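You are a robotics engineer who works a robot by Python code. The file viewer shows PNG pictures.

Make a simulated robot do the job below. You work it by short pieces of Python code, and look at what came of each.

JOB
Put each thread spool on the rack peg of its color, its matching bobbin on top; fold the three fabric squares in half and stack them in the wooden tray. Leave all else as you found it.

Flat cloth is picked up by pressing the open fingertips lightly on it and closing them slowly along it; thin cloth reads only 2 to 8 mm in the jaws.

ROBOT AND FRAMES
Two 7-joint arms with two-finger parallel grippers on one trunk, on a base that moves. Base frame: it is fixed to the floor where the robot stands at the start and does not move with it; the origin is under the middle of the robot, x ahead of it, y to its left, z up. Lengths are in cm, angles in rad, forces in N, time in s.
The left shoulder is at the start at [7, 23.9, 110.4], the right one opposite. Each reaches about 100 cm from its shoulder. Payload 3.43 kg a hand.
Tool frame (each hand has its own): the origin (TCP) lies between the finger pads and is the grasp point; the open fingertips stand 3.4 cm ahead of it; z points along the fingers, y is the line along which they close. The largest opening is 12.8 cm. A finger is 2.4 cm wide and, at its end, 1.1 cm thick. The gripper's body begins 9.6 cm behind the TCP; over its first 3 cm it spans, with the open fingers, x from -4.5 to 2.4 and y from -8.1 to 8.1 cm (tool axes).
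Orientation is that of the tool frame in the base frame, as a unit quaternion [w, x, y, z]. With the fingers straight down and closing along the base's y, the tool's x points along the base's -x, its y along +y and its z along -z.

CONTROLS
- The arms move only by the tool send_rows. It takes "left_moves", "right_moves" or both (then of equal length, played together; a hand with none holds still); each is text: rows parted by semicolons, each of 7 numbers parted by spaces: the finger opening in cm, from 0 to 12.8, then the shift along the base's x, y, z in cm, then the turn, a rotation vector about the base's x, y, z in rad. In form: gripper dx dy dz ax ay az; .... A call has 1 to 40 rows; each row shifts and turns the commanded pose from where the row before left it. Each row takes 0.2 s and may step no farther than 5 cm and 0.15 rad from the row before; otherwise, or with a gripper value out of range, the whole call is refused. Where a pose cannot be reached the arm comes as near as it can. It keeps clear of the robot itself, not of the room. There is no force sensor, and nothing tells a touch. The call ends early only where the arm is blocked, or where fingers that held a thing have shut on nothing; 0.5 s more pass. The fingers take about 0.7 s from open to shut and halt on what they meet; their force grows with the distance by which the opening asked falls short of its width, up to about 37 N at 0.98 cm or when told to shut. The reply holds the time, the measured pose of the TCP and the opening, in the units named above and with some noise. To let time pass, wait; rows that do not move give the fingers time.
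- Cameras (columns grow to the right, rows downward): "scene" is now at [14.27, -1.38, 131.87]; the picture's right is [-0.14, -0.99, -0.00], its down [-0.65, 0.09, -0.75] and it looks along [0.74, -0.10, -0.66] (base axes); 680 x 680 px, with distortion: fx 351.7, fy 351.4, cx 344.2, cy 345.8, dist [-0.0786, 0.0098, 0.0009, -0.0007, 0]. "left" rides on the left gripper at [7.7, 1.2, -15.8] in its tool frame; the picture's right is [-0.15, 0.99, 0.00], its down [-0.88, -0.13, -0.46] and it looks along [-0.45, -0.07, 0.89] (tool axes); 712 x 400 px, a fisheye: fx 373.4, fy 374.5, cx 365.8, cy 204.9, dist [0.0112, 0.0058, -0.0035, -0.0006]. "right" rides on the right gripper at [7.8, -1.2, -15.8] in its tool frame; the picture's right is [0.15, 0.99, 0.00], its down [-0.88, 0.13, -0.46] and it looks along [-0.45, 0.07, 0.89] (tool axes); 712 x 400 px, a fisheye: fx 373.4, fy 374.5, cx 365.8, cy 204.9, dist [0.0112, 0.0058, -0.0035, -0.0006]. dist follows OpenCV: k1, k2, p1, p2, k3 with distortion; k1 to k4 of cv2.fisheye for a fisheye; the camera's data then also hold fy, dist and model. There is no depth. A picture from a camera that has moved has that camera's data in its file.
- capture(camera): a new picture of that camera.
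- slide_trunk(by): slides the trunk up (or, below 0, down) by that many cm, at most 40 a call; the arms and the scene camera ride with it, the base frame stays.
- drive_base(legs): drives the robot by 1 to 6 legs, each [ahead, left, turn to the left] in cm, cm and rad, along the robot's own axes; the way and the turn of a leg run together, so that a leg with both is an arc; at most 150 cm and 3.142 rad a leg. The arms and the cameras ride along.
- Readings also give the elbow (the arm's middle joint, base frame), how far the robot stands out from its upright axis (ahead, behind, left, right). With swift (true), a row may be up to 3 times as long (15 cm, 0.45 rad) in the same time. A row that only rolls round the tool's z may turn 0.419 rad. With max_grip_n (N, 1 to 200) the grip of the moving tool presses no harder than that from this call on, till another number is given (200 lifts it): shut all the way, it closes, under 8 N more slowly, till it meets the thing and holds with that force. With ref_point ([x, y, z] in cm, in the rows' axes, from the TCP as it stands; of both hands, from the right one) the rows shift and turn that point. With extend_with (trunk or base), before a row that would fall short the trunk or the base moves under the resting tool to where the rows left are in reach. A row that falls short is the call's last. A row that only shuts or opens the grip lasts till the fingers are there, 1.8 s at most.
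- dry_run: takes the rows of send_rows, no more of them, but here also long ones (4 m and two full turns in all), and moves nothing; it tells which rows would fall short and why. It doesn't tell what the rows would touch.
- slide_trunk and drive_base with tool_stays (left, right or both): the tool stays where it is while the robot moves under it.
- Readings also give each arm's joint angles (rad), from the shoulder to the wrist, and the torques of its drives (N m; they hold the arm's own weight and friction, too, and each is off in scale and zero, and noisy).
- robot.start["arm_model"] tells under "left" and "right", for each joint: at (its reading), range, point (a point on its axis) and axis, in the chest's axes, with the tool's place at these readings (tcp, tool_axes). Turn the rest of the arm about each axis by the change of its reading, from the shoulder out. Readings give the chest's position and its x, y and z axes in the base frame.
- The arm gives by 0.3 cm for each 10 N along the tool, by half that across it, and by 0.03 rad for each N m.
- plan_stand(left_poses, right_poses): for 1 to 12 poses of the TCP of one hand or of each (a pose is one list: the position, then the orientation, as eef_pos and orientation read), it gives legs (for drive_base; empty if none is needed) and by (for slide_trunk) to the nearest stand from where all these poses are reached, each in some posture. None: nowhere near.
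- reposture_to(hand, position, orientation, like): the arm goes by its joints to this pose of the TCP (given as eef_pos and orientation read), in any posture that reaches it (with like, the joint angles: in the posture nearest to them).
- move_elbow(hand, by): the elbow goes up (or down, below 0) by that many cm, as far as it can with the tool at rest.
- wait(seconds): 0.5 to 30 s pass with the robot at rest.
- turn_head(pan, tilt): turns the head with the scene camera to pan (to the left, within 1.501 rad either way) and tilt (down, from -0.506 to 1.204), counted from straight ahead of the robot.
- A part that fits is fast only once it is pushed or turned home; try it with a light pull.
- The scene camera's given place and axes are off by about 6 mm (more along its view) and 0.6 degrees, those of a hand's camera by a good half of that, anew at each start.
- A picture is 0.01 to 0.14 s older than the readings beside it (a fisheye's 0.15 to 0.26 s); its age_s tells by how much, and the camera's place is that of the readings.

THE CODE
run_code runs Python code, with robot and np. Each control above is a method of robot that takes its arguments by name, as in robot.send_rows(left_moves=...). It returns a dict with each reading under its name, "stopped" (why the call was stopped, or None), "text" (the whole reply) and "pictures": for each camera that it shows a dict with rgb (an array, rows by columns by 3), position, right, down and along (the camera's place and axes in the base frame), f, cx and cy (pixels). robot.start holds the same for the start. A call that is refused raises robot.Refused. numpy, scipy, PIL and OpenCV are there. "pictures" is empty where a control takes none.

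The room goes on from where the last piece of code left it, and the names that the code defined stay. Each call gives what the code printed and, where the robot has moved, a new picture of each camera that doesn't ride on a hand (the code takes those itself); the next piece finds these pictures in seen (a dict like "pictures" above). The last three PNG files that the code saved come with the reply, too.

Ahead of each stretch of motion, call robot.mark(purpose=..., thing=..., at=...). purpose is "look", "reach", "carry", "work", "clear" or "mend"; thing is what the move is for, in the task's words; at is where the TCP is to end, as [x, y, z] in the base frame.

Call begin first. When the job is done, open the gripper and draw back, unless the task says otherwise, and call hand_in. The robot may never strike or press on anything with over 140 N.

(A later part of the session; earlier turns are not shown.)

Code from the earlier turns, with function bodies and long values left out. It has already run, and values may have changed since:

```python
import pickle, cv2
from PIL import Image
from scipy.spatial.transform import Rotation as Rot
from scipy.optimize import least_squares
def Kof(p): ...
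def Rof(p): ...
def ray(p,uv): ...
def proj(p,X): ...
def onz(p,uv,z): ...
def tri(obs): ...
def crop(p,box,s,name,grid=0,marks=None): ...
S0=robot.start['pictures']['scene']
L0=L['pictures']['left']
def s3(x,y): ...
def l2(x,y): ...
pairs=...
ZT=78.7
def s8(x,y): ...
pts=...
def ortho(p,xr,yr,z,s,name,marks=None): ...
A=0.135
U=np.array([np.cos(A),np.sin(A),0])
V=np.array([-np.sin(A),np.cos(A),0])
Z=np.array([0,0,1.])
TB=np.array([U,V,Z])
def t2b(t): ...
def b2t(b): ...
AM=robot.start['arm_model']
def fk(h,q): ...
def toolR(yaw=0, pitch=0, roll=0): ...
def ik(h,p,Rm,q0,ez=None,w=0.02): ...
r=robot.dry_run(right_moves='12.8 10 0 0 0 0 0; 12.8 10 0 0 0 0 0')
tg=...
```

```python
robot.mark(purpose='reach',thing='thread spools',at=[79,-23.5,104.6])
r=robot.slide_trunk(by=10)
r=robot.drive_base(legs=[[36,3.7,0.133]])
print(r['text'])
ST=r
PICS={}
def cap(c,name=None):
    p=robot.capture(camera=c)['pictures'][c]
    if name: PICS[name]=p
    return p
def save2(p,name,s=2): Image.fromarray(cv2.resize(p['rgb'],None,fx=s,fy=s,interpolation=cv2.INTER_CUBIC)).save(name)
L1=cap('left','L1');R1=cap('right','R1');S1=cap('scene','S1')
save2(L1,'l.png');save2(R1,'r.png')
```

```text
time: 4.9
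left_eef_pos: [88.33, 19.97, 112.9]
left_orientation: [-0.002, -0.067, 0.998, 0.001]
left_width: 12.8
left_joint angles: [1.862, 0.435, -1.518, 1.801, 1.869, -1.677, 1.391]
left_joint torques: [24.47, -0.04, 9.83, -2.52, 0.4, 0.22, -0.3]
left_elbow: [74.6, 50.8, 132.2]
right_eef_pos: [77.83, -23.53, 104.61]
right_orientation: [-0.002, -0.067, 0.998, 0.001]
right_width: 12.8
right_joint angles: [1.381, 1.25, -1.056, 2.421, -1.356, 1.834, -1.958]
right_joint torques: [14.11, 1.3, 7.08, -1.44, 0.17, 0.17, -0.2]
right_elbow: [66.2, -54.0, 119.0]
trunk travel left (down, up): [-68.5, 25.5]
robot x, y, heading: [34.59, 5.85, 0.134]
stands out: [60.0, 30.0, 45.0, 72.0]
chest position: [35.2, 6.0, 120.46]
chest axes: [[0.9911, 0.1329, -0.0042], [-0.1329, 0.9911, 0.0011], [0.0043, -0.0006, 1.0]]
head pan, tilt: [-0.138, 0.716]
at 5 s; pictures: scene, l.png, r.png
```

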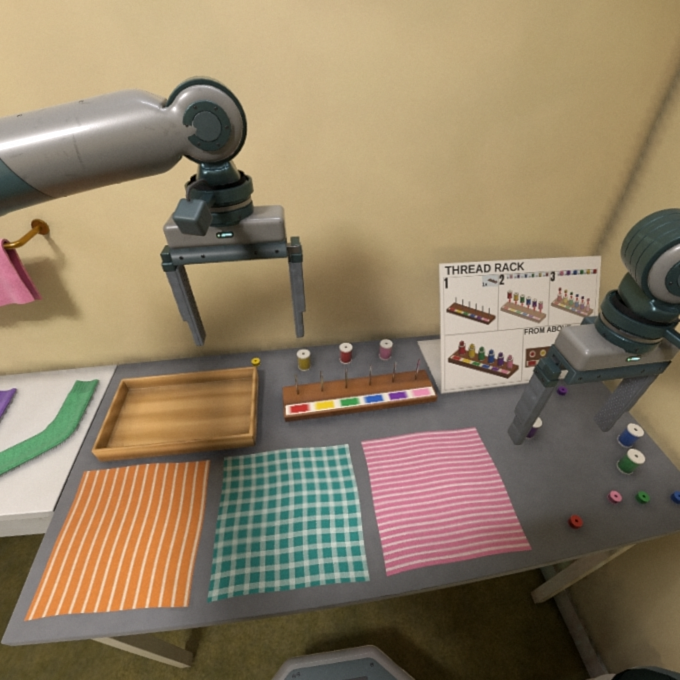

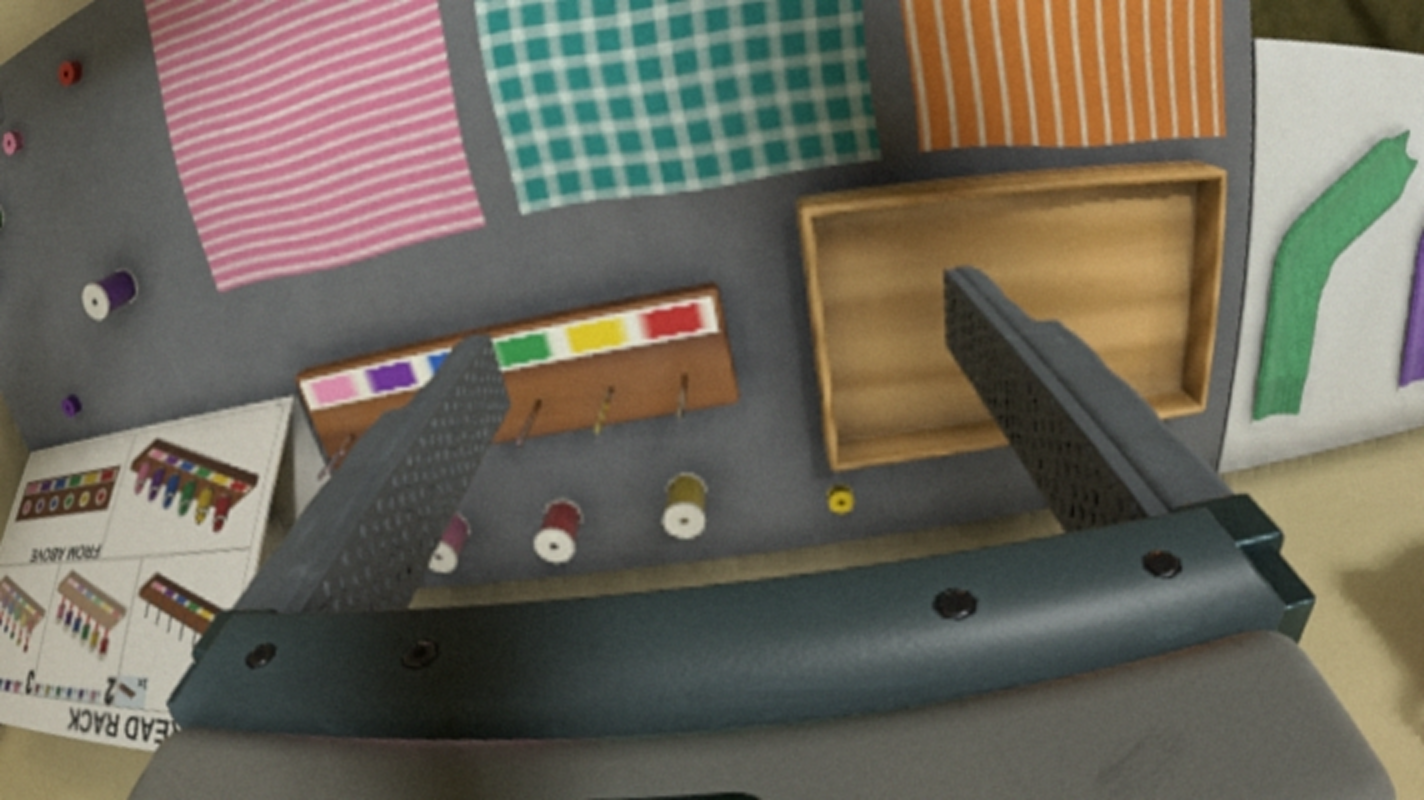

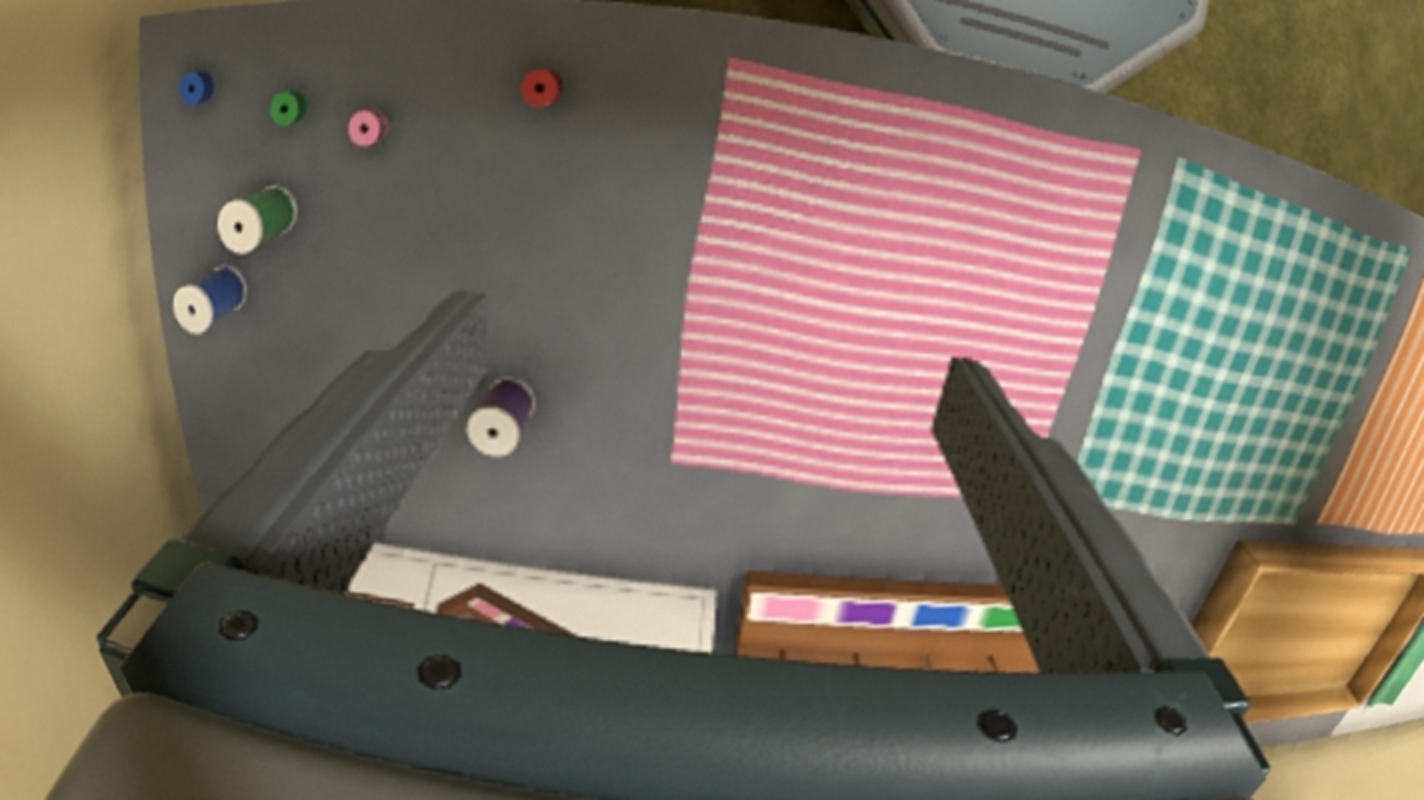

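```python
def capn(c,name=None,n=6):
    ps=[robot.capture(camera=c)['pictures'][c] for i in range(n)]
    p=dict(ps[-1]);p['rgb']=np.clip(np.mean([q['rgb'].astype(float) for q in ps[1:]],0)+.5,0,255).astype(np.uint8)
    for k in('position','right','down','along'): p[k]=np.mean([q[k] for q in ps[1:]],0)
    u_,s_,vt=np.linalg.svd(Rof(p));Rm=u_@vt;p['right'],p['down'],p['along']=Rm
    p['cam']=c;p['sd']=np.std([q['position'] for q in ps],0)
    if name: PICS[name]=p
    return p
L1=capn('left','L1');R1=capn('right','R1');S1=capn('scene','S1')
print(repr(L1['position']),L1['sd']*100,S1['sd']*100, cap('left')['right']*1000)
crop(S1,(235,325,455,430),7,'s.png',grid=10)
crop(L1,(140,130,440,300),5,'l.png',grid=10)
crop(R1,(70,20,300,240),6,'r.png',grid=10)
```

```text
array([ 80.47,  19.94, 128.61]) [0. 0. 0.] [0. 0. 0.] [ 12.2 999.9  -0.2]
at 5 s; pictures: s.png, l.png, r.png
```

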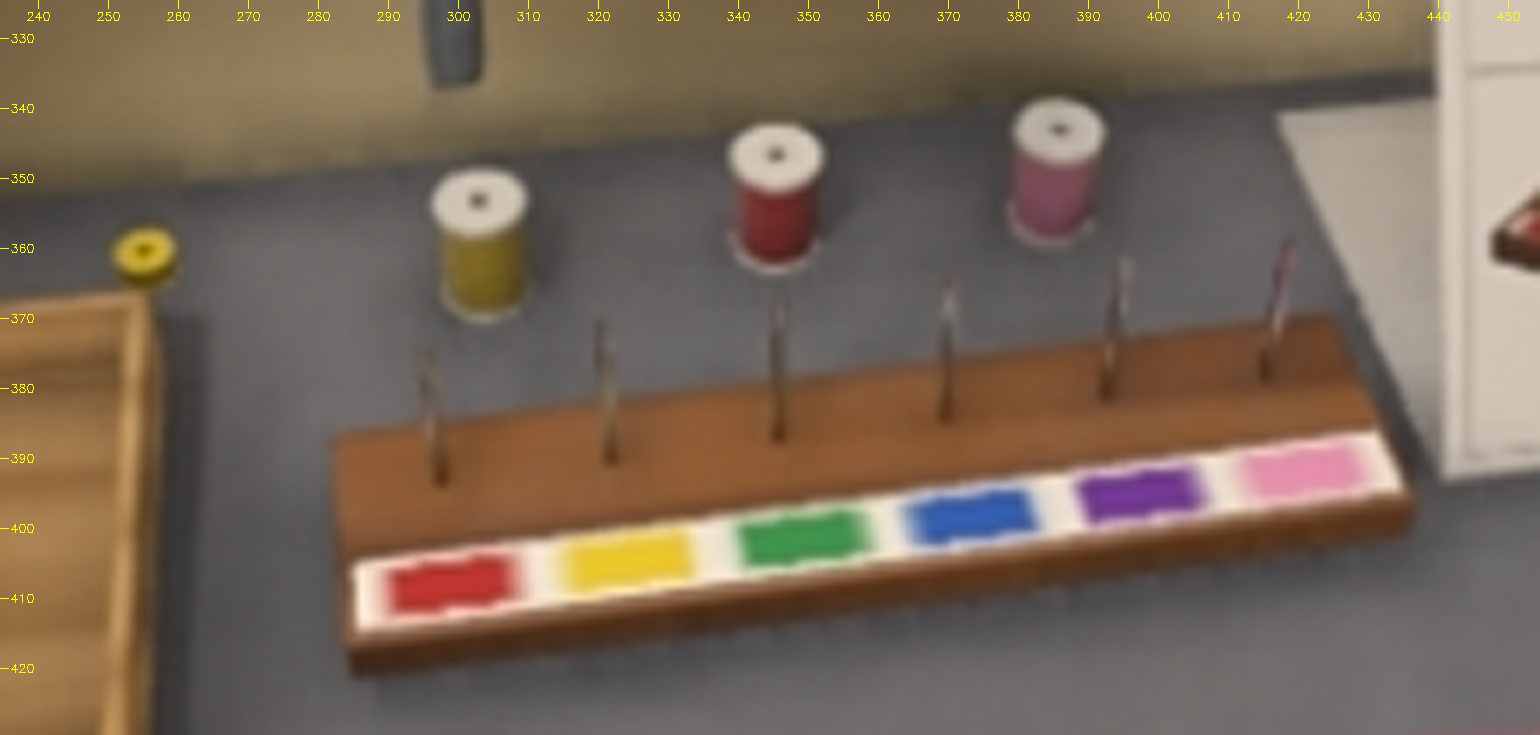

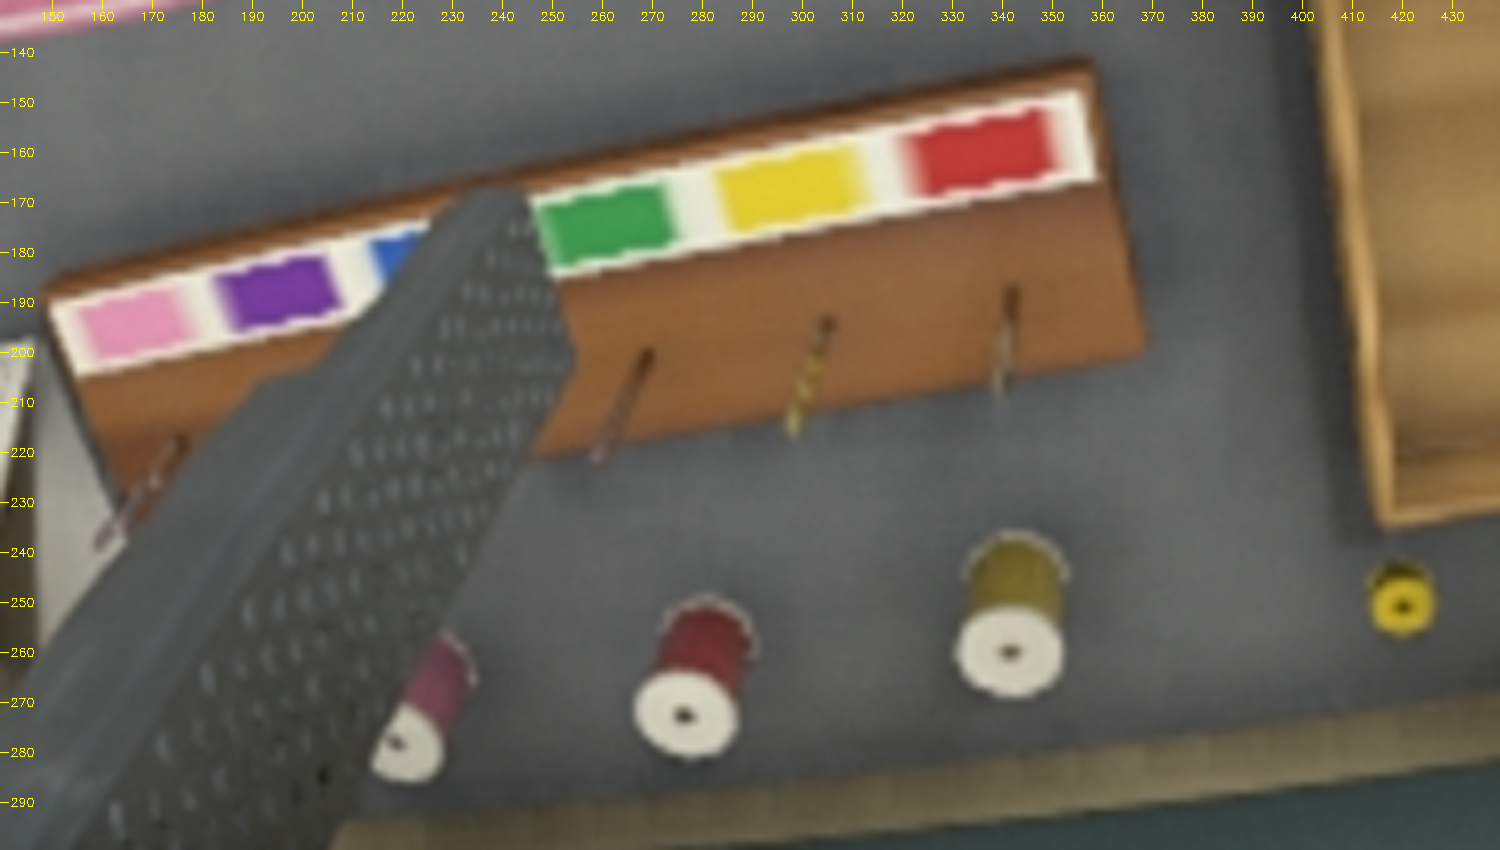

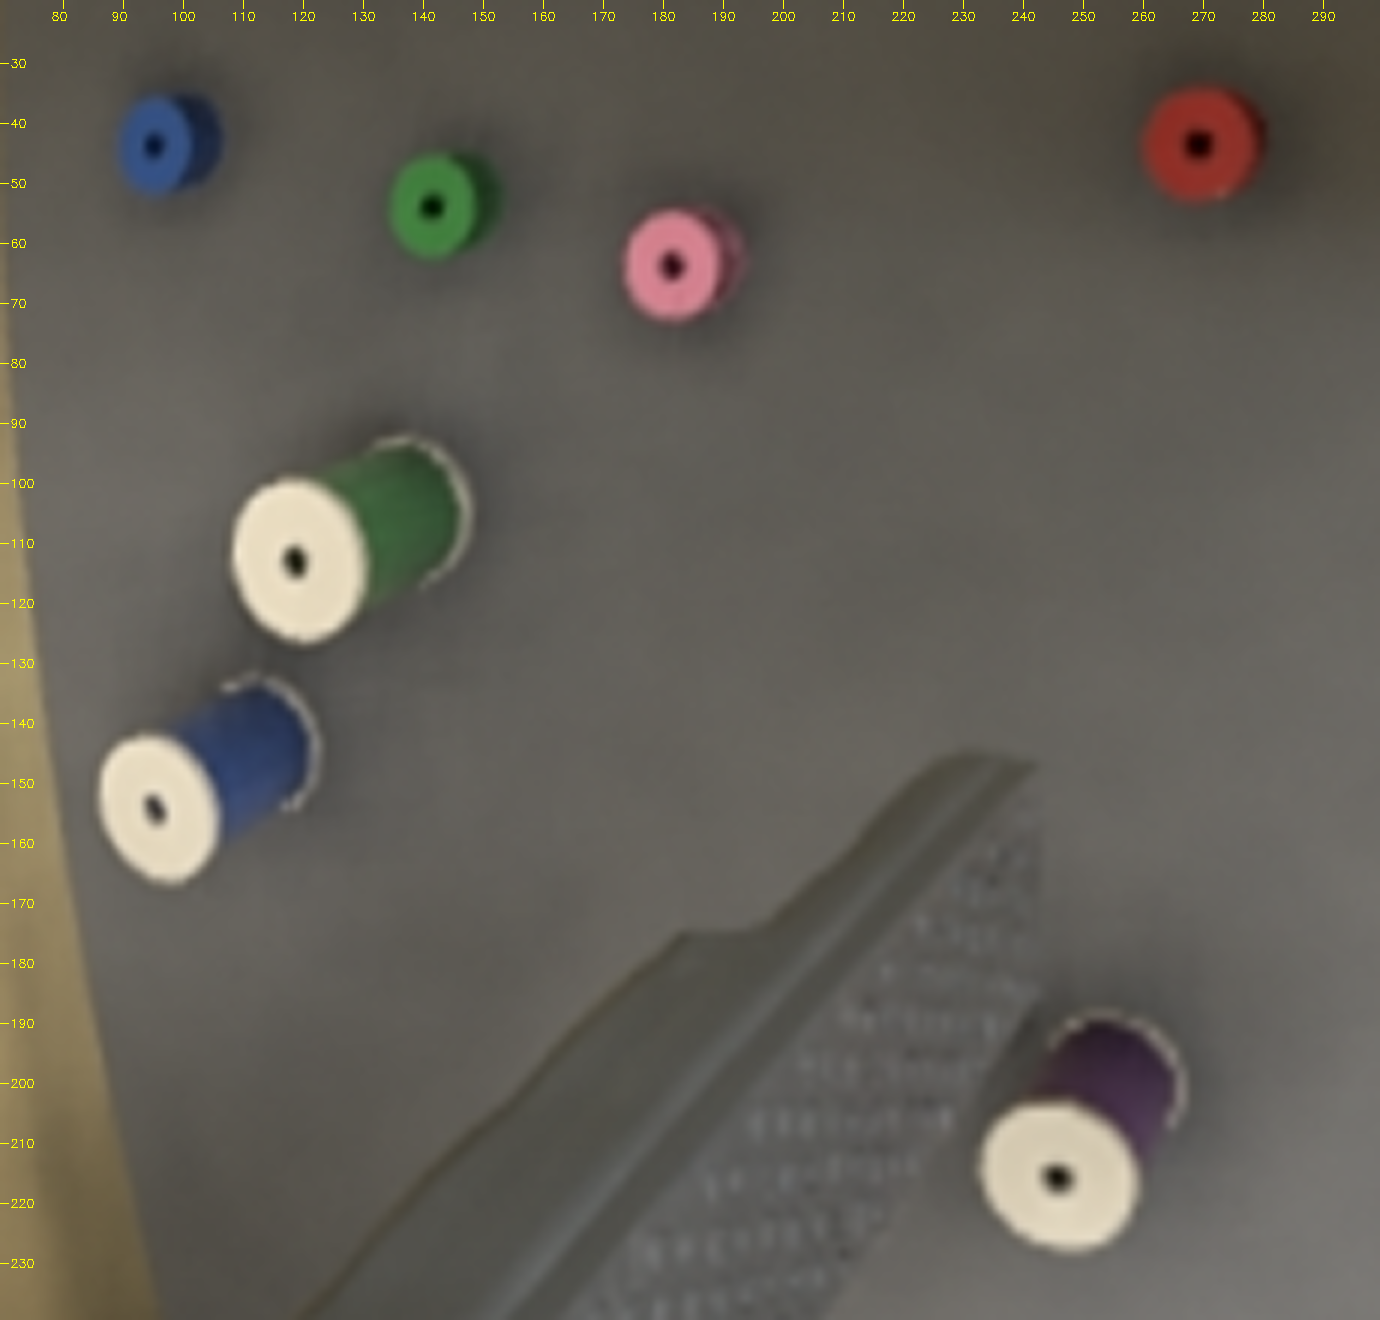

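```python
def dark(p,uv,r=3):
    g=p['rgb'].astype(float).max(2);u=np.array(uv,float)
    for it in range(4):
        x0,y0=int(round(u[0])),int(round(u[1]));R_=int(np.ceil(r))+1
        ys,xs=np.mgrid[max(0,y0-R_):min(g.shape[0],y0+R_+1),max(0,x0-R_):min(g.shape[1],x0+R_+1)]
        w=g[ys,xs];m=np.clip(r+.5-np.hypot(xs-u[0],ys-u[1]),0,1)
        hi=np.percentile(w[m>0.3],75);lo=w[m>0.3].min()
        W=np.clip(hi-w-0.2*(hi-lo),0,None)*m
        u=np.array([(W*xs).sum(),(W*ys).sum()])/W.sum()
    return u
def blob(p,uv,r=25,th=None):
    im=p['rgb'].astype(float);x0,y0=int(round(uv[0])),int(round(uv[1]))
    c=im[y0-1:y0+2,x0-1:x0+2].mean((0,1))
    ya,xa=max(0,y0-r),max(0,x0-r)
    sub=cv2.resize(im[ya:y0+r+1,xa:x0+r+1],None,fx=4,fy=4,interpolation=cv2.INTER_LINEAR)
    d=np.linalg.norm(sub-c,axis=2)
    if th is None: th=min(60,0.45*np.linalg.norm(c-np.array([240,232,220])))
    n,lab=cv2.connectedComponents((d<th).astype(np.uint8))
    ys,xs=np.nonzero(lab==lab[(y0-ya)*4+2,(x0-xa)*4+2])
    return np.array([(xs.mean()+.5)/4-.5+xa,(ys.mean()+.5)/4-.5+ya])
def cr(box,s): return lambda x,y:np.array([(x+.5)/s-.5+box[0],(y+.5)/s-.5+box[1]])
S0['cam']='scene';L0['cam']='left';PICS['S0']=S0;PICS['L0']=L0
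OBS=[]
def add(pic,name,uv,sig=.4): 
    global OBS
    OBS=[o for o in OBS if not(o[0]==pic and o[1]==name)]
    OBS.append((pic,name,np.array(uv,float),sig))
f=cr((235,325),7)
for n,a in {'yellow_b':(143,250),'yellow_s':(478,200),'red_s':(776,154),'pink_s':(1060,129)}.items(): add('S1',n,dark(S1,f(*a),2))
for n,a in {'red':(452,584),'yellow':(628,561),'green':(803,539),'blue':(972,517),'purple':(1140,496),'pink':(1302,474)}.items(): add('S1',n+'_l',blob(S1,f(*a)))
for n,a in {'red':(441,483),'yellow':(612,460),'green':(779,438),'blue':(945,418),'purple':(1106,398),'pink':(1265,378)}.items(): add('S1',n+'_pb',f(*a),.8)
for n,a in {'red':(426,348),'yellow':(600,318),'green':(780,298),'blue':(953,278),'purple':(1127,258),'pink':(1290,238)}.items(): add('S1',n+'_pt',f(*a),1)
f=cr((140,130),5)
for n,a in {'yellow_b':(1403,606),'yellow_s':(1010,652),'red_s':(685,716),'pink_s':(396,743)}.items(): add('L1',n,dark(L1,f(*a),2.5))
for n,a in {'red':(980,152),'yellow':(790,188),'purple':(278,293),'pink':(135,323)}.items(): add('L1',n+'_l',blob(L1,f(*a)))
for n,a in {'red':(1012,291),'yellow':(829,321),'green':(648,355),'pink':(183,440)}.items(): add('L1',n+'_pb',f(*a),.8)
for n,a in {'red':(999,396),'yellow':(793,433),'green':(597,460),'pink':(99,547)}.items(): add('L1',n+'_pt',f(*a),1)
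for n,a in {'red_b':(67,73),'pink_b':(11,142),'purple_s':(94,301),'purple_b':(70,406)}.items(): add('L1',n,dark(L1,l2(*a),2),.6)
f=cr((70,20),6)
for n,a in {'blue_b':(155,145),'green_b':(432,206),'pink_b':(672,265),'red_b':(1198,144),'green_s':(295,562),'blue_s':(155,808),'purple_s':(1057,1178)}.items(): add('R1',n,dark(R1,f(*a),4))
for n,a in {'pink':(790,608),'purple':(866,612),'blue':(938,615)}.items(): add('R1',n+'_l',blob(R1,l2(*a)))
for n,a in {'pink':(782,651),'purple':(855,654),'blue':(925,656),'green':(991,658)}.items(): add('R1',n+'_pb',l2(*a),1)
for n,a in {'pinkNR':(728,58),'pinkNL':(1141,150),'pinkFR':(671,462),'tealNR':(1180,157),'tealNL':(1409,247),'tealFL':(1295,523),'orFR':(1319,523)}.items(): add('R1',n,l2(*a),1)
for n,a in {'pinkFR':(220,292),'pinkFL':(485,225),'tealFR':(522,214),'tealFL':(880,158),'orFR':(921,151),'orFL':(1225,136)}.items(): add('L1',n,l2(*a),1)
crop(S1,(500,370,680,570),7,'s.png',grid=10)
crop(S1,(0,350,400,640),4,'s2.png',grid=20)
```

```text
at 5 s; pictures: s.png, s2.png
```

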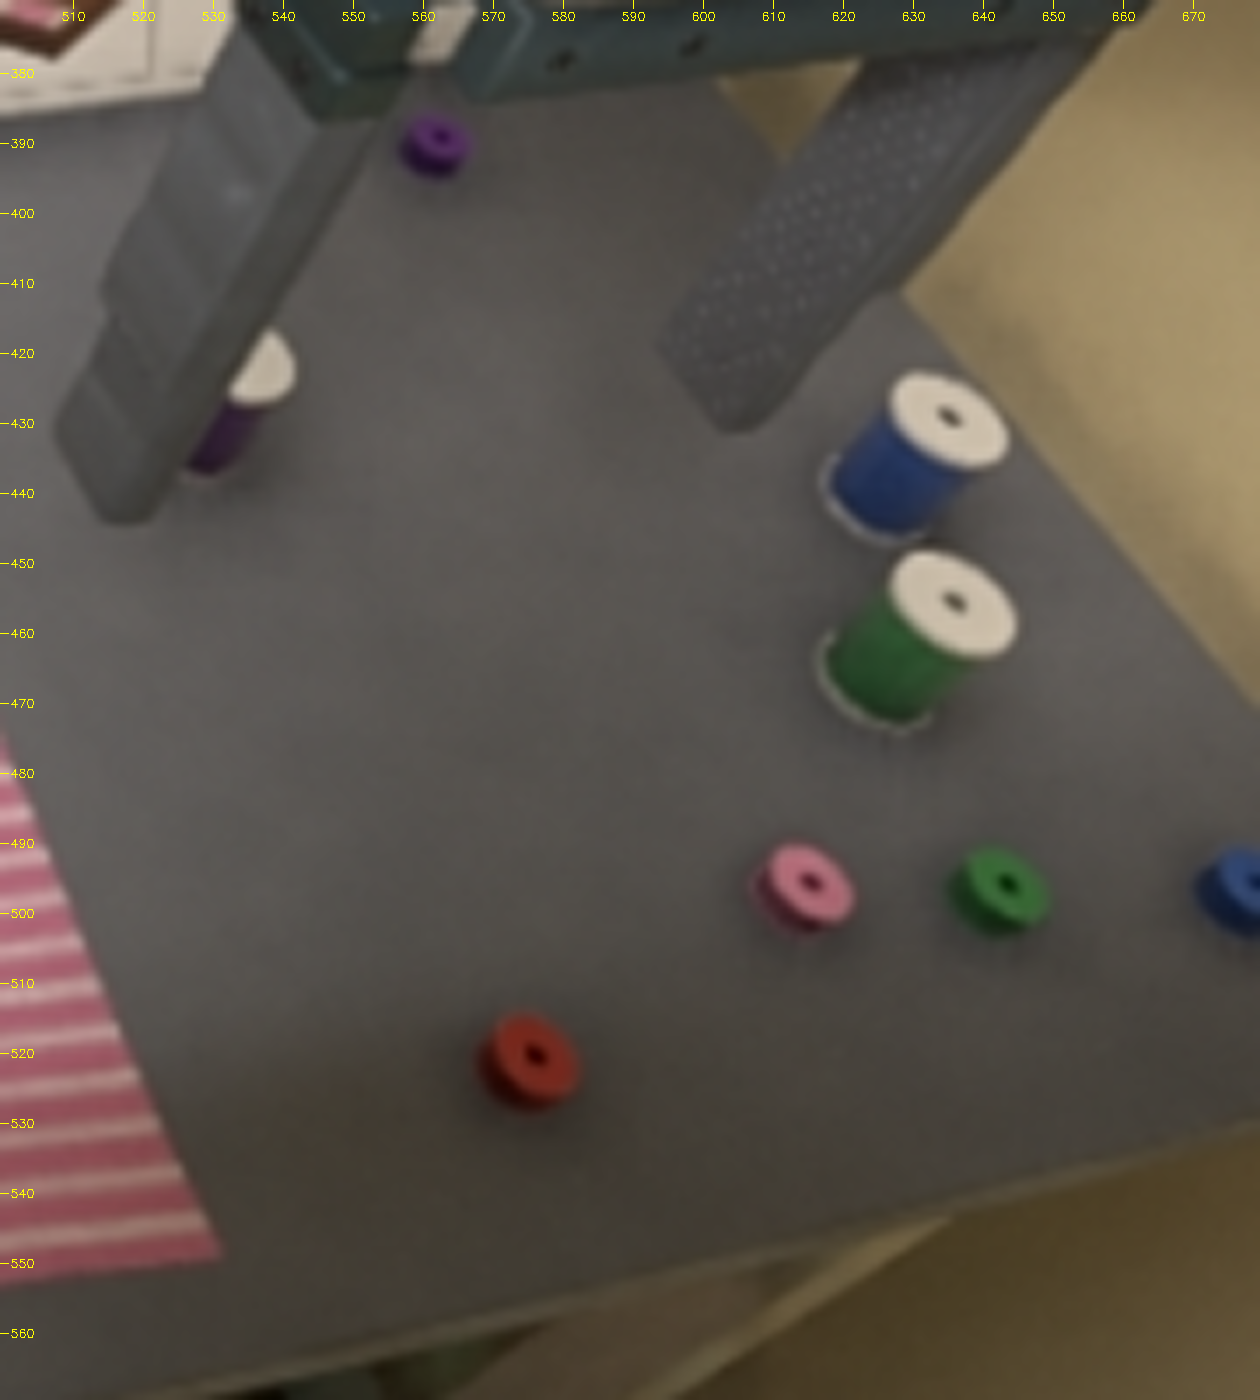

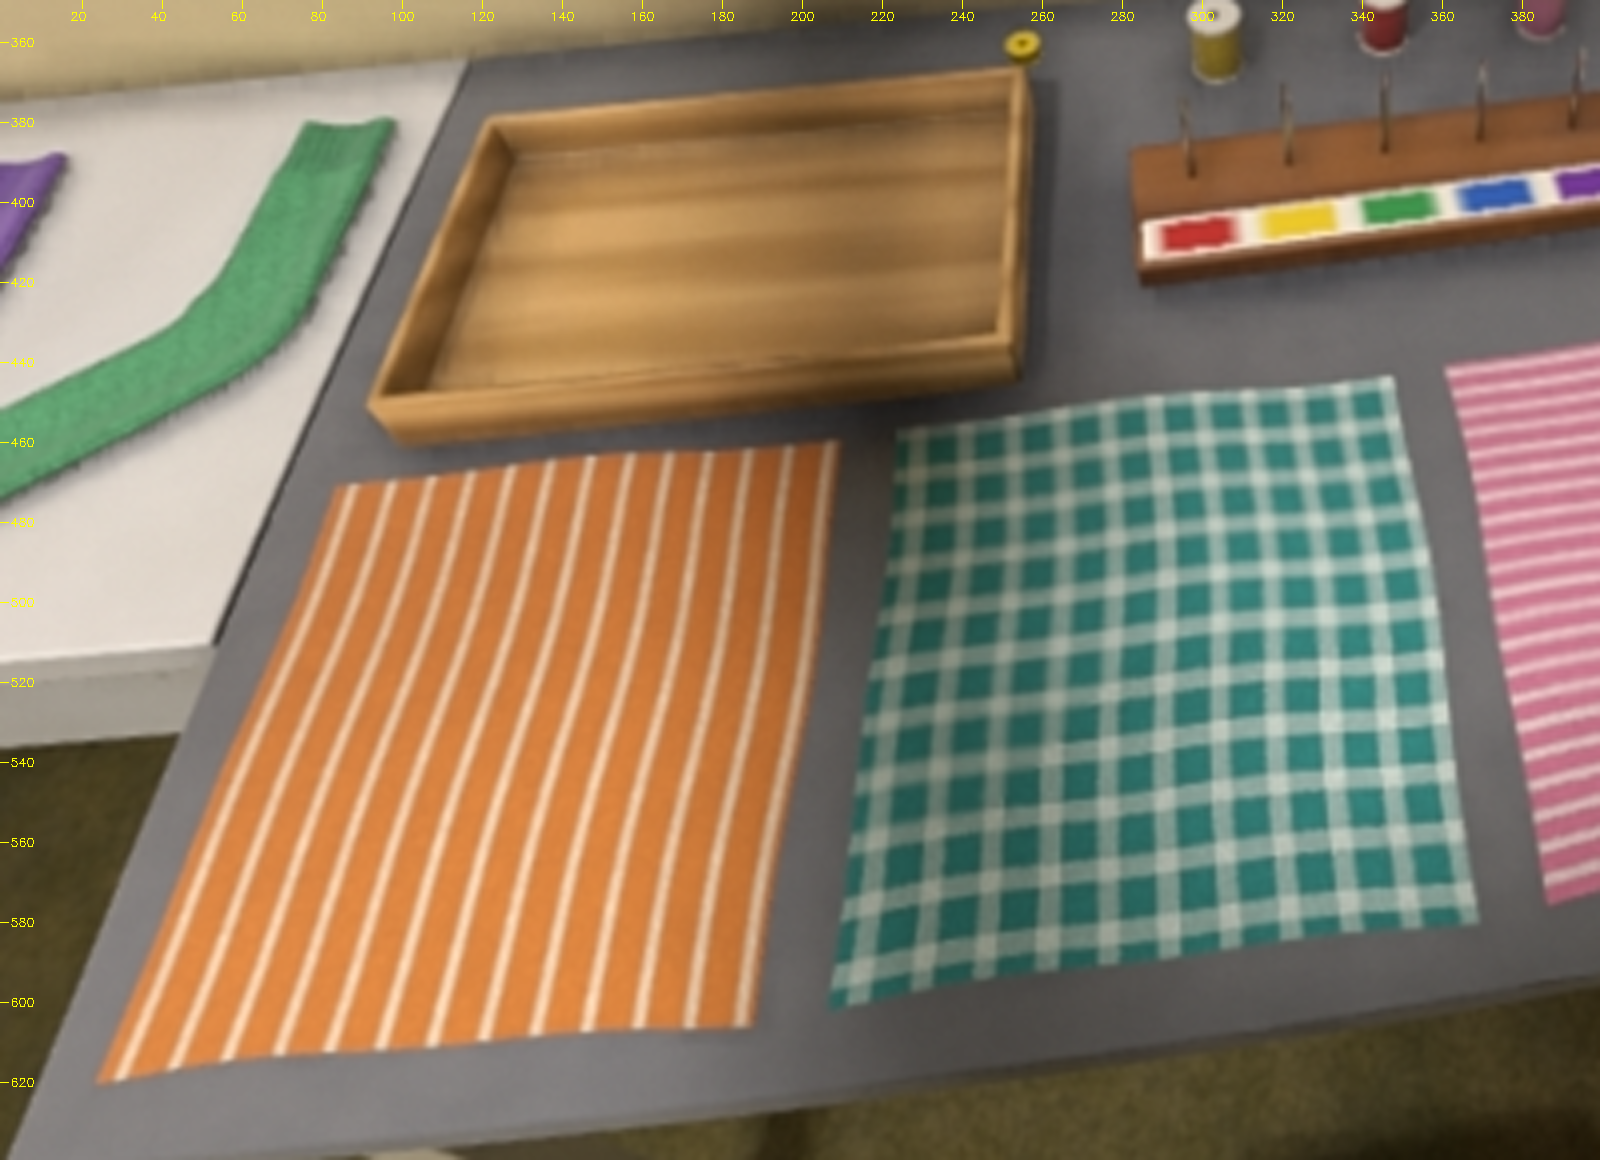

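```python
f=cr((500,370),7)
for n,a in {'purple_b':(441,136),'blue_s':(950,417),'green_s':(954,601),'pink_b':(811,882),'green_b':(1008,884),'red_b':(536,1055)}.items(): add('S1',n,dark(S1,f(*a),2.5))
add('S1','pinkNR',f(222,1256),1)
f=cr((0,350),4)
for n,a in {'orNL':(95,1084),'orNR':(753,1026),'orFR':(840,440),'orFL':(336,486),'tealNL':(828,1009),'tealNR':(1480,923),'tealFR':(1394,376),'tealFL':(897,429),'pinkFL':(1445,367),'pinkNL':(1547,906)}.items(): add('S1',n,f(*a),1)
for n,a in {'trNL':(367,404),'trNR':(1016,342),'trFR':(1026,67),'trFL':(488,116)}.items(): add('S1',n,f(*a),1.2)
for n,a in {'trNR':(798,208),'trNL':(1226,171),'trFR':(833,470),'trFL':(1205,411)}.items(): add('L1',n,l2(*a),1.2)
for k in ['or NL','or NR','or FR','or FL','teal NL','teal NR','teal FR','teal FL','pink NL','pink NR','pink FR','pink FL']: add('S0',k.replace(' ',''),s3(*pts[k]),1)
for k in ['teal NR','teal NL','pink NL','or NR','or NL']: add('L0',k.replace(' ',''),l2(*pairs[k][1]),1)
for n,a in {'red_b':(1356,590),'pink_b':(1453,547),'green_b':(1518,545),'blue_b':(1601,543),'green_s':(1499,467),'blue_s':(1505,428),'purple_s':(1268,424),'pink_s':(928,322)}.items(): add('S0',n,dark(S0,s3(*a),1.5),.7)
for n,a in {'red_b':(239,542),'pink_b':(180,587),'green_b':(140,584),'blue_b':(93,582),'green_s':(156,664)}.items(): add('L0',n,dark(L0,l2(*a),2),.7)
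for n,a in {'red':(462,530),'yellow':(626,502),'green':(790,474),'purple':(1105,426),'pink':(1255,402)}.items(): add('S0',n+'_l',blob(S0,s8(*a)),.5)
COL=['red','yellow','green','blue','purple','pink']
CAL={'scene':np.zeros(6),'left':np.zeros(6),'right':np.zeros(6)}
def corr(p,c=None,e=None):
    # corrected camera, in TABLE frame
    c=CAL[p['cam']] if c is None else c
    Rm=Rof(p);pos=p['position']+c[:3]@Rm;Rm=Rot.from_rotvec(c[3:]).as_matrix()@Rm
    pos=b2t(pos);Rm=b2t(Rm)
    if e is not None:
        pos=pos+e[:3];Rm=Rm@Rot.from_rotvec(e[3:]).as_matrix().T
    q=dict(p);q['position']=pos;q['right'],q['down'],q['along']=Rm
    return q
def kind(n):
    if '_' in n: return n.split('_')[1][:2].rstrip('0123456789')
    return 'tr' if n.startswith('tr') else 'c'
def key(n): return n.split('_')[0]+'_p' if kind(n) in('pb','pt') else n
H0={'s':83,'b':79.9,'l':80.5,'pb':80.5,'pt':86,'tr':82.5,'c':78.9}
XY={};HH=dict(H0);PE={}
def BA(verbose=True,sp=.04,sr=.0012):
    global XY,HH,PE
    pics=sorted({o[0] for o in OBS});keys=sorted({key(o[1]) for o in OBS});hs=sorted({kind(o[1]) for o in OBS})
    for o in OBS:
        if key(o[1]) not in XY: XY[key(o[1])]=onz(corr(PICS[o[0]]),o[2],HH[kind(o[1])])[:2]
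    cams=list(CAL)
    x0=np.concatenate([CAL[c] for c in cams]+[PE.get(p,np.zeros(6)) for p in pics]+[XY[k] for k in keys]+[[HH[h] for h in hs]])
    by={p:[o for o in OBS if o[0]==p] for p in pics}
    def un(x):
        i=18;C=dict(zip(cams,x[:18].reshape(3,6)));E=dict(zip(pics,x[i:i+6*len(pics)].reshape(-1,6)));i+=6*len(pics)
        X=dict(zip(keys,x[i:i+2*len(keys)].reshape(-1,2)));i+=2*len(keys)
        return C,E,X,dict(zip(hs,x[i:]))
    def res(x,det=False):
        C,E,X,H=un(x);r=[];D={}
        for p in pics:
            q=corr(PICS[p],C[PICS[p]['cam']],E[p])
            P=np.array([[*X[key(o[1])],H[kind(o[1])]] for o in by[p]])
            d=proj(q,P)-np.array([o[2] for o in by[p]]);D[p]=d
            r.append((d/np.array([o[3] for o in by[p]])[:,None]).ravel())
            k=5 if p in('S0','L0') else 1
            r.append(E[p]/np.array([sp*k]*3+[sr*(2 if k>1 else 1)]*3))
        for c in cams:
            k=1 if c=='scene' else .55
            r.append(C[c]/np.array([.35*k,.35*k,.6*k]+[.0075*k]*3))
        if det: return D
        return np.concatenate(r)
    s=least_squares(res,x0,loss='soft_l1',f_scale=2,x_scale='jac',max_nfev=30)
    C,E,X,H=un(s.x);CAL.update(C);PE.update(E);XY.update(X);HH.update(H)
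    cov=np.linalg.pinv(s.jac.T@s.jac);Cs,Es,Xs,Hs=un(np.sqrt(np.diag(cov)))
    D=res(s.x,True)
    if verbose:
        for p in pics:
            e=np.linalg.norm(D[p],axis=1);print(p,len(e),'rms %.2f'%np.sqrt((e**2).mean()),E[p][:3],E[p][3:]*1000,[(o[1],round(x,1)) for o,x in zip(by[p],e) if x>2.5*o[3]])
        for c in cams: print(c,C[c][:3],C[c][3:]*1000,'+-',Cs[c][:3],Cs[c][3:]*1000)
        print({h:(round(H[h],2),round(Hs[h],2)) for h in hs})
    return Xs
Xs=BA()
for k in sorted(XY): print(k,XY[k],Xs[k])
```

```text
L0 10 rms 0.88 [ 0.1  -0.05 -0.04] [-0.43 -0.18  0.78] [('blue_b', np.float64(2.5))]
L1 30 rms 0.76 [0.   0.01 0.01] [ 0.08 -0.43  0.08] [('purple_b', np.float64(3.7))]
R1 21 rms 0.50 [-0.01 -0.   -0.01] [-0.17  0.05 -0.11] []
S0 25 rms 1.76 [-0.03  0.03  0.08] [ 0.31 -0.4  -0.98] [('red_l', np.float64(8.4))]
S1 43 rms 0.44 [ 0.01 -0.   -0.  ] [-0.3   0.22  0.32] []
scene [ 0.15 -0.27  1.08] [ 3.97 -3.78 10.62] +- [0.2  0.23 0.27] [2.91 2.76 2.41]
left [ 0.1   0.18 -0.14] [ 7.9  -2.04  2.77] +- [0.16 0.19 0.24] [3.57 2.47 2.55]
right [ 0.03 -0.36 -0.01] [-0.9   2.35 -0.32] +- [0.17 0.22 0.24] [3.02 2.74 2.66]
{'b': (np.float64(79.2), np.float64(0.3)), 'c': (np.float64(77.91), np.float64(0.29)), 'l': (np.float64(80.09), np.float64(0.29)), 'pb': (np.float64(80.12), np.float64(0.31)), 'pt': (np.float64(86.62), np.float64(0.3)), 's': (np.float64(82.55), np.float64(0.3)), 'tr': (np.float64(81.61), np.float64(0.5))}
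blue_b [ 68.86 -68.95] [0.27 0.35]
blue_l [100.56 -14.5 ] [0.26 0.19]
blue_p [104.85 -14.29] [0.31 0.22]
blue_s [ 82.54 -67.42] [0.28 0.34]
green_b [ 70.27 -61.5 ] [0.26 0.3 ]
green_l [100.38  -8.82] [0.28 0.2 ]
green_p [104.61  -8.66] [0.28 0.2 ]
green_s [ 76.91 -62.88] [0.26 0.31]
orFL [90.52 46.18] [0.3  0.33]
orFR [90.58 21.02] [0.27 0.24]
orNL [65.03 46.14] [0.28 0.33]
orNR [65.08 21.2 ] [0.25 0.24]
pinkFL [ 91.23 -10.08] [0.28 0.21]
pinkFR [ 91.37 -35.45] [0.29 0.24]
pinkNL [65.75 -9.84] [0.24 0.18]
pinkNR [ 65.8  -35.28] [0.25 0.22]
pink_b [ 71.36 -55.81] [0.26 0.27]
pink_l [101.03 -25.67] [0.27 0.2 ]
pink_p [105.29 -25.52] [0.29 0.22]
pink_s [116.12 -20.63] [0.33 0.22]
purple_b [ 97.74 -60.84] [0.33 0.35]
purple_l [100.77 -20.02] [0.26 0.19]
purple_p [105.06 -19.93] [0.31 0.22]
purple_s [ 88.19 -46.23] [0.26 0.24]
red_b [ 68.53 -45.24] [0.24 0.23]
red_l [99.91  2.32] [0.26 0.19]
red_p [104.13   2.48] [0.28 0.2 ]
red_s [116.07 -10.16] [0.33 0.21]
tealFL [90.83 18.09] [0.27 0.23]
tealFR [91.   -7.21] [0.27 0.21]
tealNL [65.4  18.22] [0.25 0.22]
tealNR [65.46 -6.95] [0.24 0.18]
trFL [112.26  43.87] [0.48 0.47]
trFR [112.66  12.23] [0.46 0.27]
trNL [92.6  43.58] [0.34 0.44]
trNR [92.89 11.74] [0.31 0.23]
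yellow_b [117.41  12.9 ] [0.36 0.23]
yellow_l [100.12  -3.27] [0.26 0.19]
yellow_p [104.4   -3.03] [0.28 0.2 ]
yellow_s [114.92   0.63] [0.32 0.2 ]
at 5 s; pictures: none, as the robot has not moved
```

```python
def CC(n): return corr(PICS[n],None,PE.get(n))
print('skirting right',onz(CC('S0'),[(430,385),(500,490),(600,665)],0))
print('skirting S1',onz(CC('S1'),[(553,612),(578,668)],0))
print('sign L',onz(CC('S1'),cr((235,325),7)(1443,480),77.8),'foot',onz(CC('S1'),cr((235,325),7)(1276,115),77.9))
print('sign TL',tri([(CC('S0'),s3(1022,91)),(CC('S1'),(439,263))]),'TR',tri([(CC('S0'),s3(1413,69)),(CC('S1'),(601,256))]))
print('table back',onz(CC('S1'),[(260,351.5),(400,337.5)],77.8))
print('table right',onz(CC('R1'),[l2(140,20),l2(200,505)],77.8))
for pic,uv in (('S0',[(505,5),(475,155)]),('S1',[(675,85),(603,200)])):
    q=CC(pic);d=ray(q,uv);print(pic,[q['position']+x*(123-q['position'][0])/x[0] for x in d])
def quat2R(q): return Rot.from_quat([q[1],q[2],q[3],q[0]]).as_matrix()
def meas(h,r=None):
    r=r or ST
    return b2t(r[h+'_eef_pos']),TB@quat2R(r[h+'_orientation'])
CMD={h:[*meas(h),12.8] for h in('left','right')}
def smooth_path(P,rad):
    P=[np.array(p,float) for p in P];out=[P[0]];idx=[0.]
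    for i in range(1,len(P)-1):
        a,b,c=P[i-1],P[i],P[i+1];la,lc=np.linalg.norm(b-a),np.linalg.norm(c-b)
        r_=rad[i-1] if hasattr(rad,'__len__') else rad
        ra=min(r_,la*(.5 if i>1 else .9));rc=min(r_,lc*(.5 if i<len(P)-2 else .9))
        s=b+(a-b)*ra/max(la,1e-9);e=b+(c-b)*rc/max(lc,1e-9);i0=i-ra/max(la,1e-9);i1=i+rc/max(lc,1e-9)
        for t in np.linspace(0,1,15):
            out.append((1-t)**2*s+2*t*(1-t)*b+t*t*e);idx.append((1-t)**2*i0+2*t*(1-t)*i+t*t*i1)
    out.append(P[-1]);idx.append(len(P)-1.)
    return np.array(out),np.array(idx)
def traj(h,wps,v=4.0,rad=5,n=None,vend=None):
    # wps: list of (pos, R or None, grip or None)
    p0,R0_,g0=CMD[h];P=[p0];Rs=[R0_];G=[g0]
    for w in wps:
        P.append(np.array(w[0],float));Rs.append(Rs[-1] if len(w)<2 or w[1] is None else w[1]);G.append(G[-1] if len(w)<3 or w[2] is None else w[2])
    C,I=smooth_path(P,rad)
    ii=np.linspace(0,len(P)-1,600);I=I+np.arange(len(I))*1e-9
    Cd=np.array([np.interp(ii,I,C[:,k]) for k in range(3)]).T
    from scipy.spatial.transform import Slerp
    sl=Slerp(np.arange(len(P)),Rot.from_matrix(np.array(Rs)));Rd=sl(ii)
    ds=np.maximum(np.linalg.norm(np.diff(Cd,axis=0),axis=1)/v,(Rd[1:]*Rd[:-1].inv()).magnitude()/.12)+1e-7
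    s=np.r_[0,np.cumsum(ds)];T=s[-1]
    if n is None: n=max(1,int(np.ceil(T+min(2,T))))
    k=np.arange(n)+.5;w=np.minimum(1,np.minimum(k/2,(n-k)/2));f_=np.cumsum(w)/w.sum()
    j=np.interp(f_*T,s,ii)
    return [(np.array([np.interp(x,ii,Cd[:,k]) for k in range(3)]),sl(min(x,len(P)-1)).as_matrix(),float(np.interp(x,np.arange(len(P)),G))) for x in j]
def rows(h,tr):
    p,Rm,g=CMD[h];out=[]
    for P,Rn,G in tr:
        d=t2b(P-p);a=t2b(Rot.from_matrix(Rn@Rm.T).as_rotvec());out.append('%.2f %.4f %.4f %.4f %.5f %.5f %.5f'%(np.clip(G,0,12.8),*d,*a));p,Rm=P,Rn
    return '; '.join(out)
def rep(h):
    p,Rm=meas(h);print(h,'at',p,'err',p-CMD[h][0],'rot',Rot.from_matrix(Rm@CMD[h][1].T).as_rotvec()*1000,'w',ST[h+'_width'],'elb',b2t(ST[h+'_elbow']),'q',np.array(ST[h+'_joint angles']))
def send(left=None,right=None,dry=False,quiet=False,**kw):
    global ST
    T={h:list(t) for h,t in(('left',left),('right',right)) if t is not None};n=max(len(t) for t in T.values())
    for h in T: T[h]+=[T[h][-1]]*(n-len(T[h]))
    a={h+'_moves':rows(h,T[h]) for h in T}
    if dry: r=robot.dry_run(**a);print(n,'rows:',r['text']);return r
    r=robot.send_rows(**a,**kw);ST=r
    for h in T: CMD[h]=list(T[h][-1])
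    if r['stopped'] or 'short' in r['text']: print('!!',r['text'])
    if not quiet:
        print('t',r['time'],'rows',n,'chest',b2t(r['chest position']))
        for h in T: rep(h)
    return r
def mark(purpose,thing,at): robot.mark(purpose=purpose,thing=thing,at=[round(float(x),1) for x in t2b(at)])
RS=toolR(0,.35)
print(CMD)
ys=XY['yellow_s']
_=send(left=traj('left',[((103,2,98),RS,6),((ys[0]-1.5,ys[1],89),RS,5.5),((ys[0]-.3,ys[1],82.4),)]),dry=True)
```

```text
skirting right [[118.06 -78.4    0.  ]
 [ 59.31 -81.1    0.  ]
 [  1.56 -79.75   0.  ]]
skirting S1 [[ 63.78 -75.8    0.  ]
 [ 47.94 -75.94   0.  ]]
sign L [101.91 -31.27  77.8 ] foot [121.1  -30.99  77.9 ]
sign TL (array([116.88, -30.92, 104.35]), [0.1, 0.1]) TR (array([116.73, -72.67, 104.66]), [0.2, 0.2])
table back [[122.17  12.08  77.8 ]
 [123.26 -26.71  77.8 ]]
table right [[ 64.05 -75.06  77.8 ]
 [102.17 -74.65  77.8 ]]
S0 [array([123.  , -77.94, 143.84]), array([123.  , -77.99, 105.4 ])]
S1 [array([123.  , -77.72, 139.96]), array([123.  , -72.15, 116.08])]
{'left': [array([ 90.21,   7.9 , 112.9 ]), array([[-1.,  0., -0.],
       [ 0.,  1.,  0.],
       [ 0.,  0., -1.]]), 12.8], 'right': [array([ 73.95, -33.79, 104.61]), array([[-1.,  0., -0.],
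       [ 0.,  1.,  0.],
       [ 0.,  0., -1.]]), 12.8]}
13 rows: every row is in reach
at 5 s; pictures: scene
```

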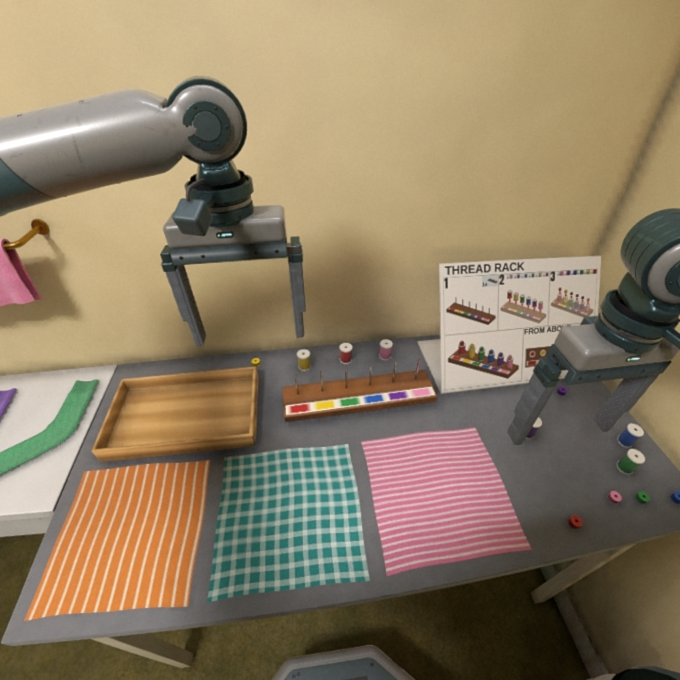

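```python
mark('reach','yellow thread spool',(ys[0]-.3,ys[1],82.4))
send(left=traj('left',[((104.5,2.5,98),RS,7)]))
L2=capn('left','L2');save2(L2,'l.png')
```

```text
t 7.7 rows 8 chest [ 35.64   1.17 120.44]
left at [104.33   2.63  98.16] err [-0.17  0.13  0.16] rot [-2.19 -2.56  2.88] w 7.0 elb [ 84.09  34.39 123.8 ] q [ 1.66  0.29 -1.7   1.61  1.3  -1.38  1.37]
at 8 s; pictures: scene, l.png
```

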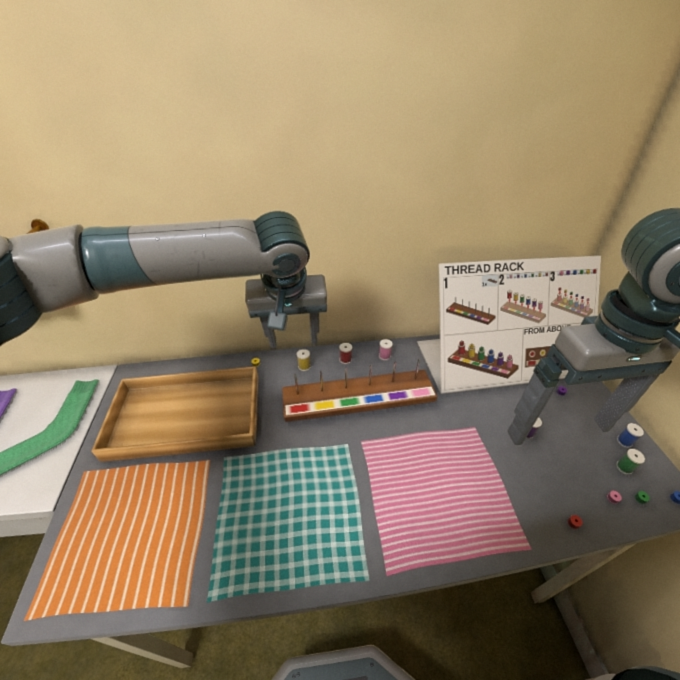

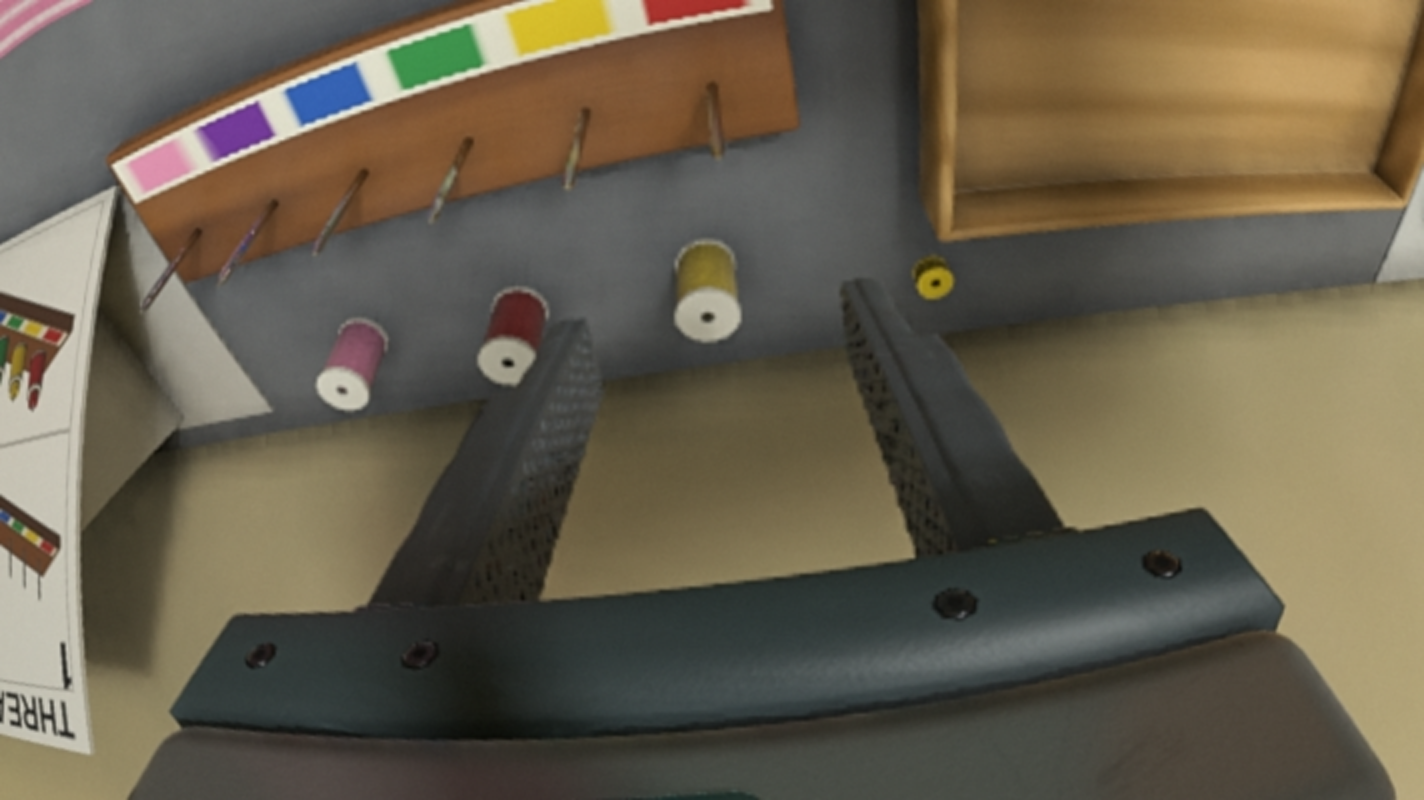

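```python
def P3(n): return np.array([*XY[key(n)],HH[kind(n)]])
def pred(pic,n): return proj(CC(pic),P3(n))[0]
def addhole(pic,n,guess=None):
    q=CC(pic);u=pred(pic,n) if guess is None else np.array(guess,float);r=max(2,0.42*373/np.linalg.norm(P3(n)-q['position']))
    if guess is None:
        g=cv2.GaussianBlur(q['rgb'].astype(np.float32).max(2),(0,0),r/3);x,y=int(round(u[0])),int(round(u[1]));k=int(r*1.1)
        w=g[y-k:y+k+1,x-k:x+k+1];j=np.unravel_index(w.argmin(),w.shape);u0=(x-k+j[1],y-k+j[0])
    else: u0=u
    w=dark(q,u0,r);add(pic,n,w,.35);print(pic,n,w,'d',w-pred(pic,n))
for n in('yellow_s','red_s','pink_s','yellow_b'): addhole('L2',n)
for n,a in {'green':(435,57),'blue':(328,94),'purple':(236,131),'pink':(160,168)}.items(): add('L2',n+'_l',blob(L2,l2(*a),35),.5)
crop(L2,(60,30,380,170),5,'l.png',grid=10)
print([pred('L2',c+'_pt') for c in COL])
```

```text
L2 yellow_s [353.3  158.22] d [1.08 0.22]
L2 red_s [253.56 181.12] d [ 1.35 -0.24]
L2 pink_s [170.52 194.84] d [ 0.82 -0.21]
L2 yellow_b [467.43 141.16] d [ 1.04 -0.52]
[array([355.41,  77.71]), array([281.28,  93.31]), array([213.29, 109.97]), array([155.79, 126.66]), array([108.37, 141.94]), array([ 70.33, 155.59])]
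at 8 s; pictures: l.png
```

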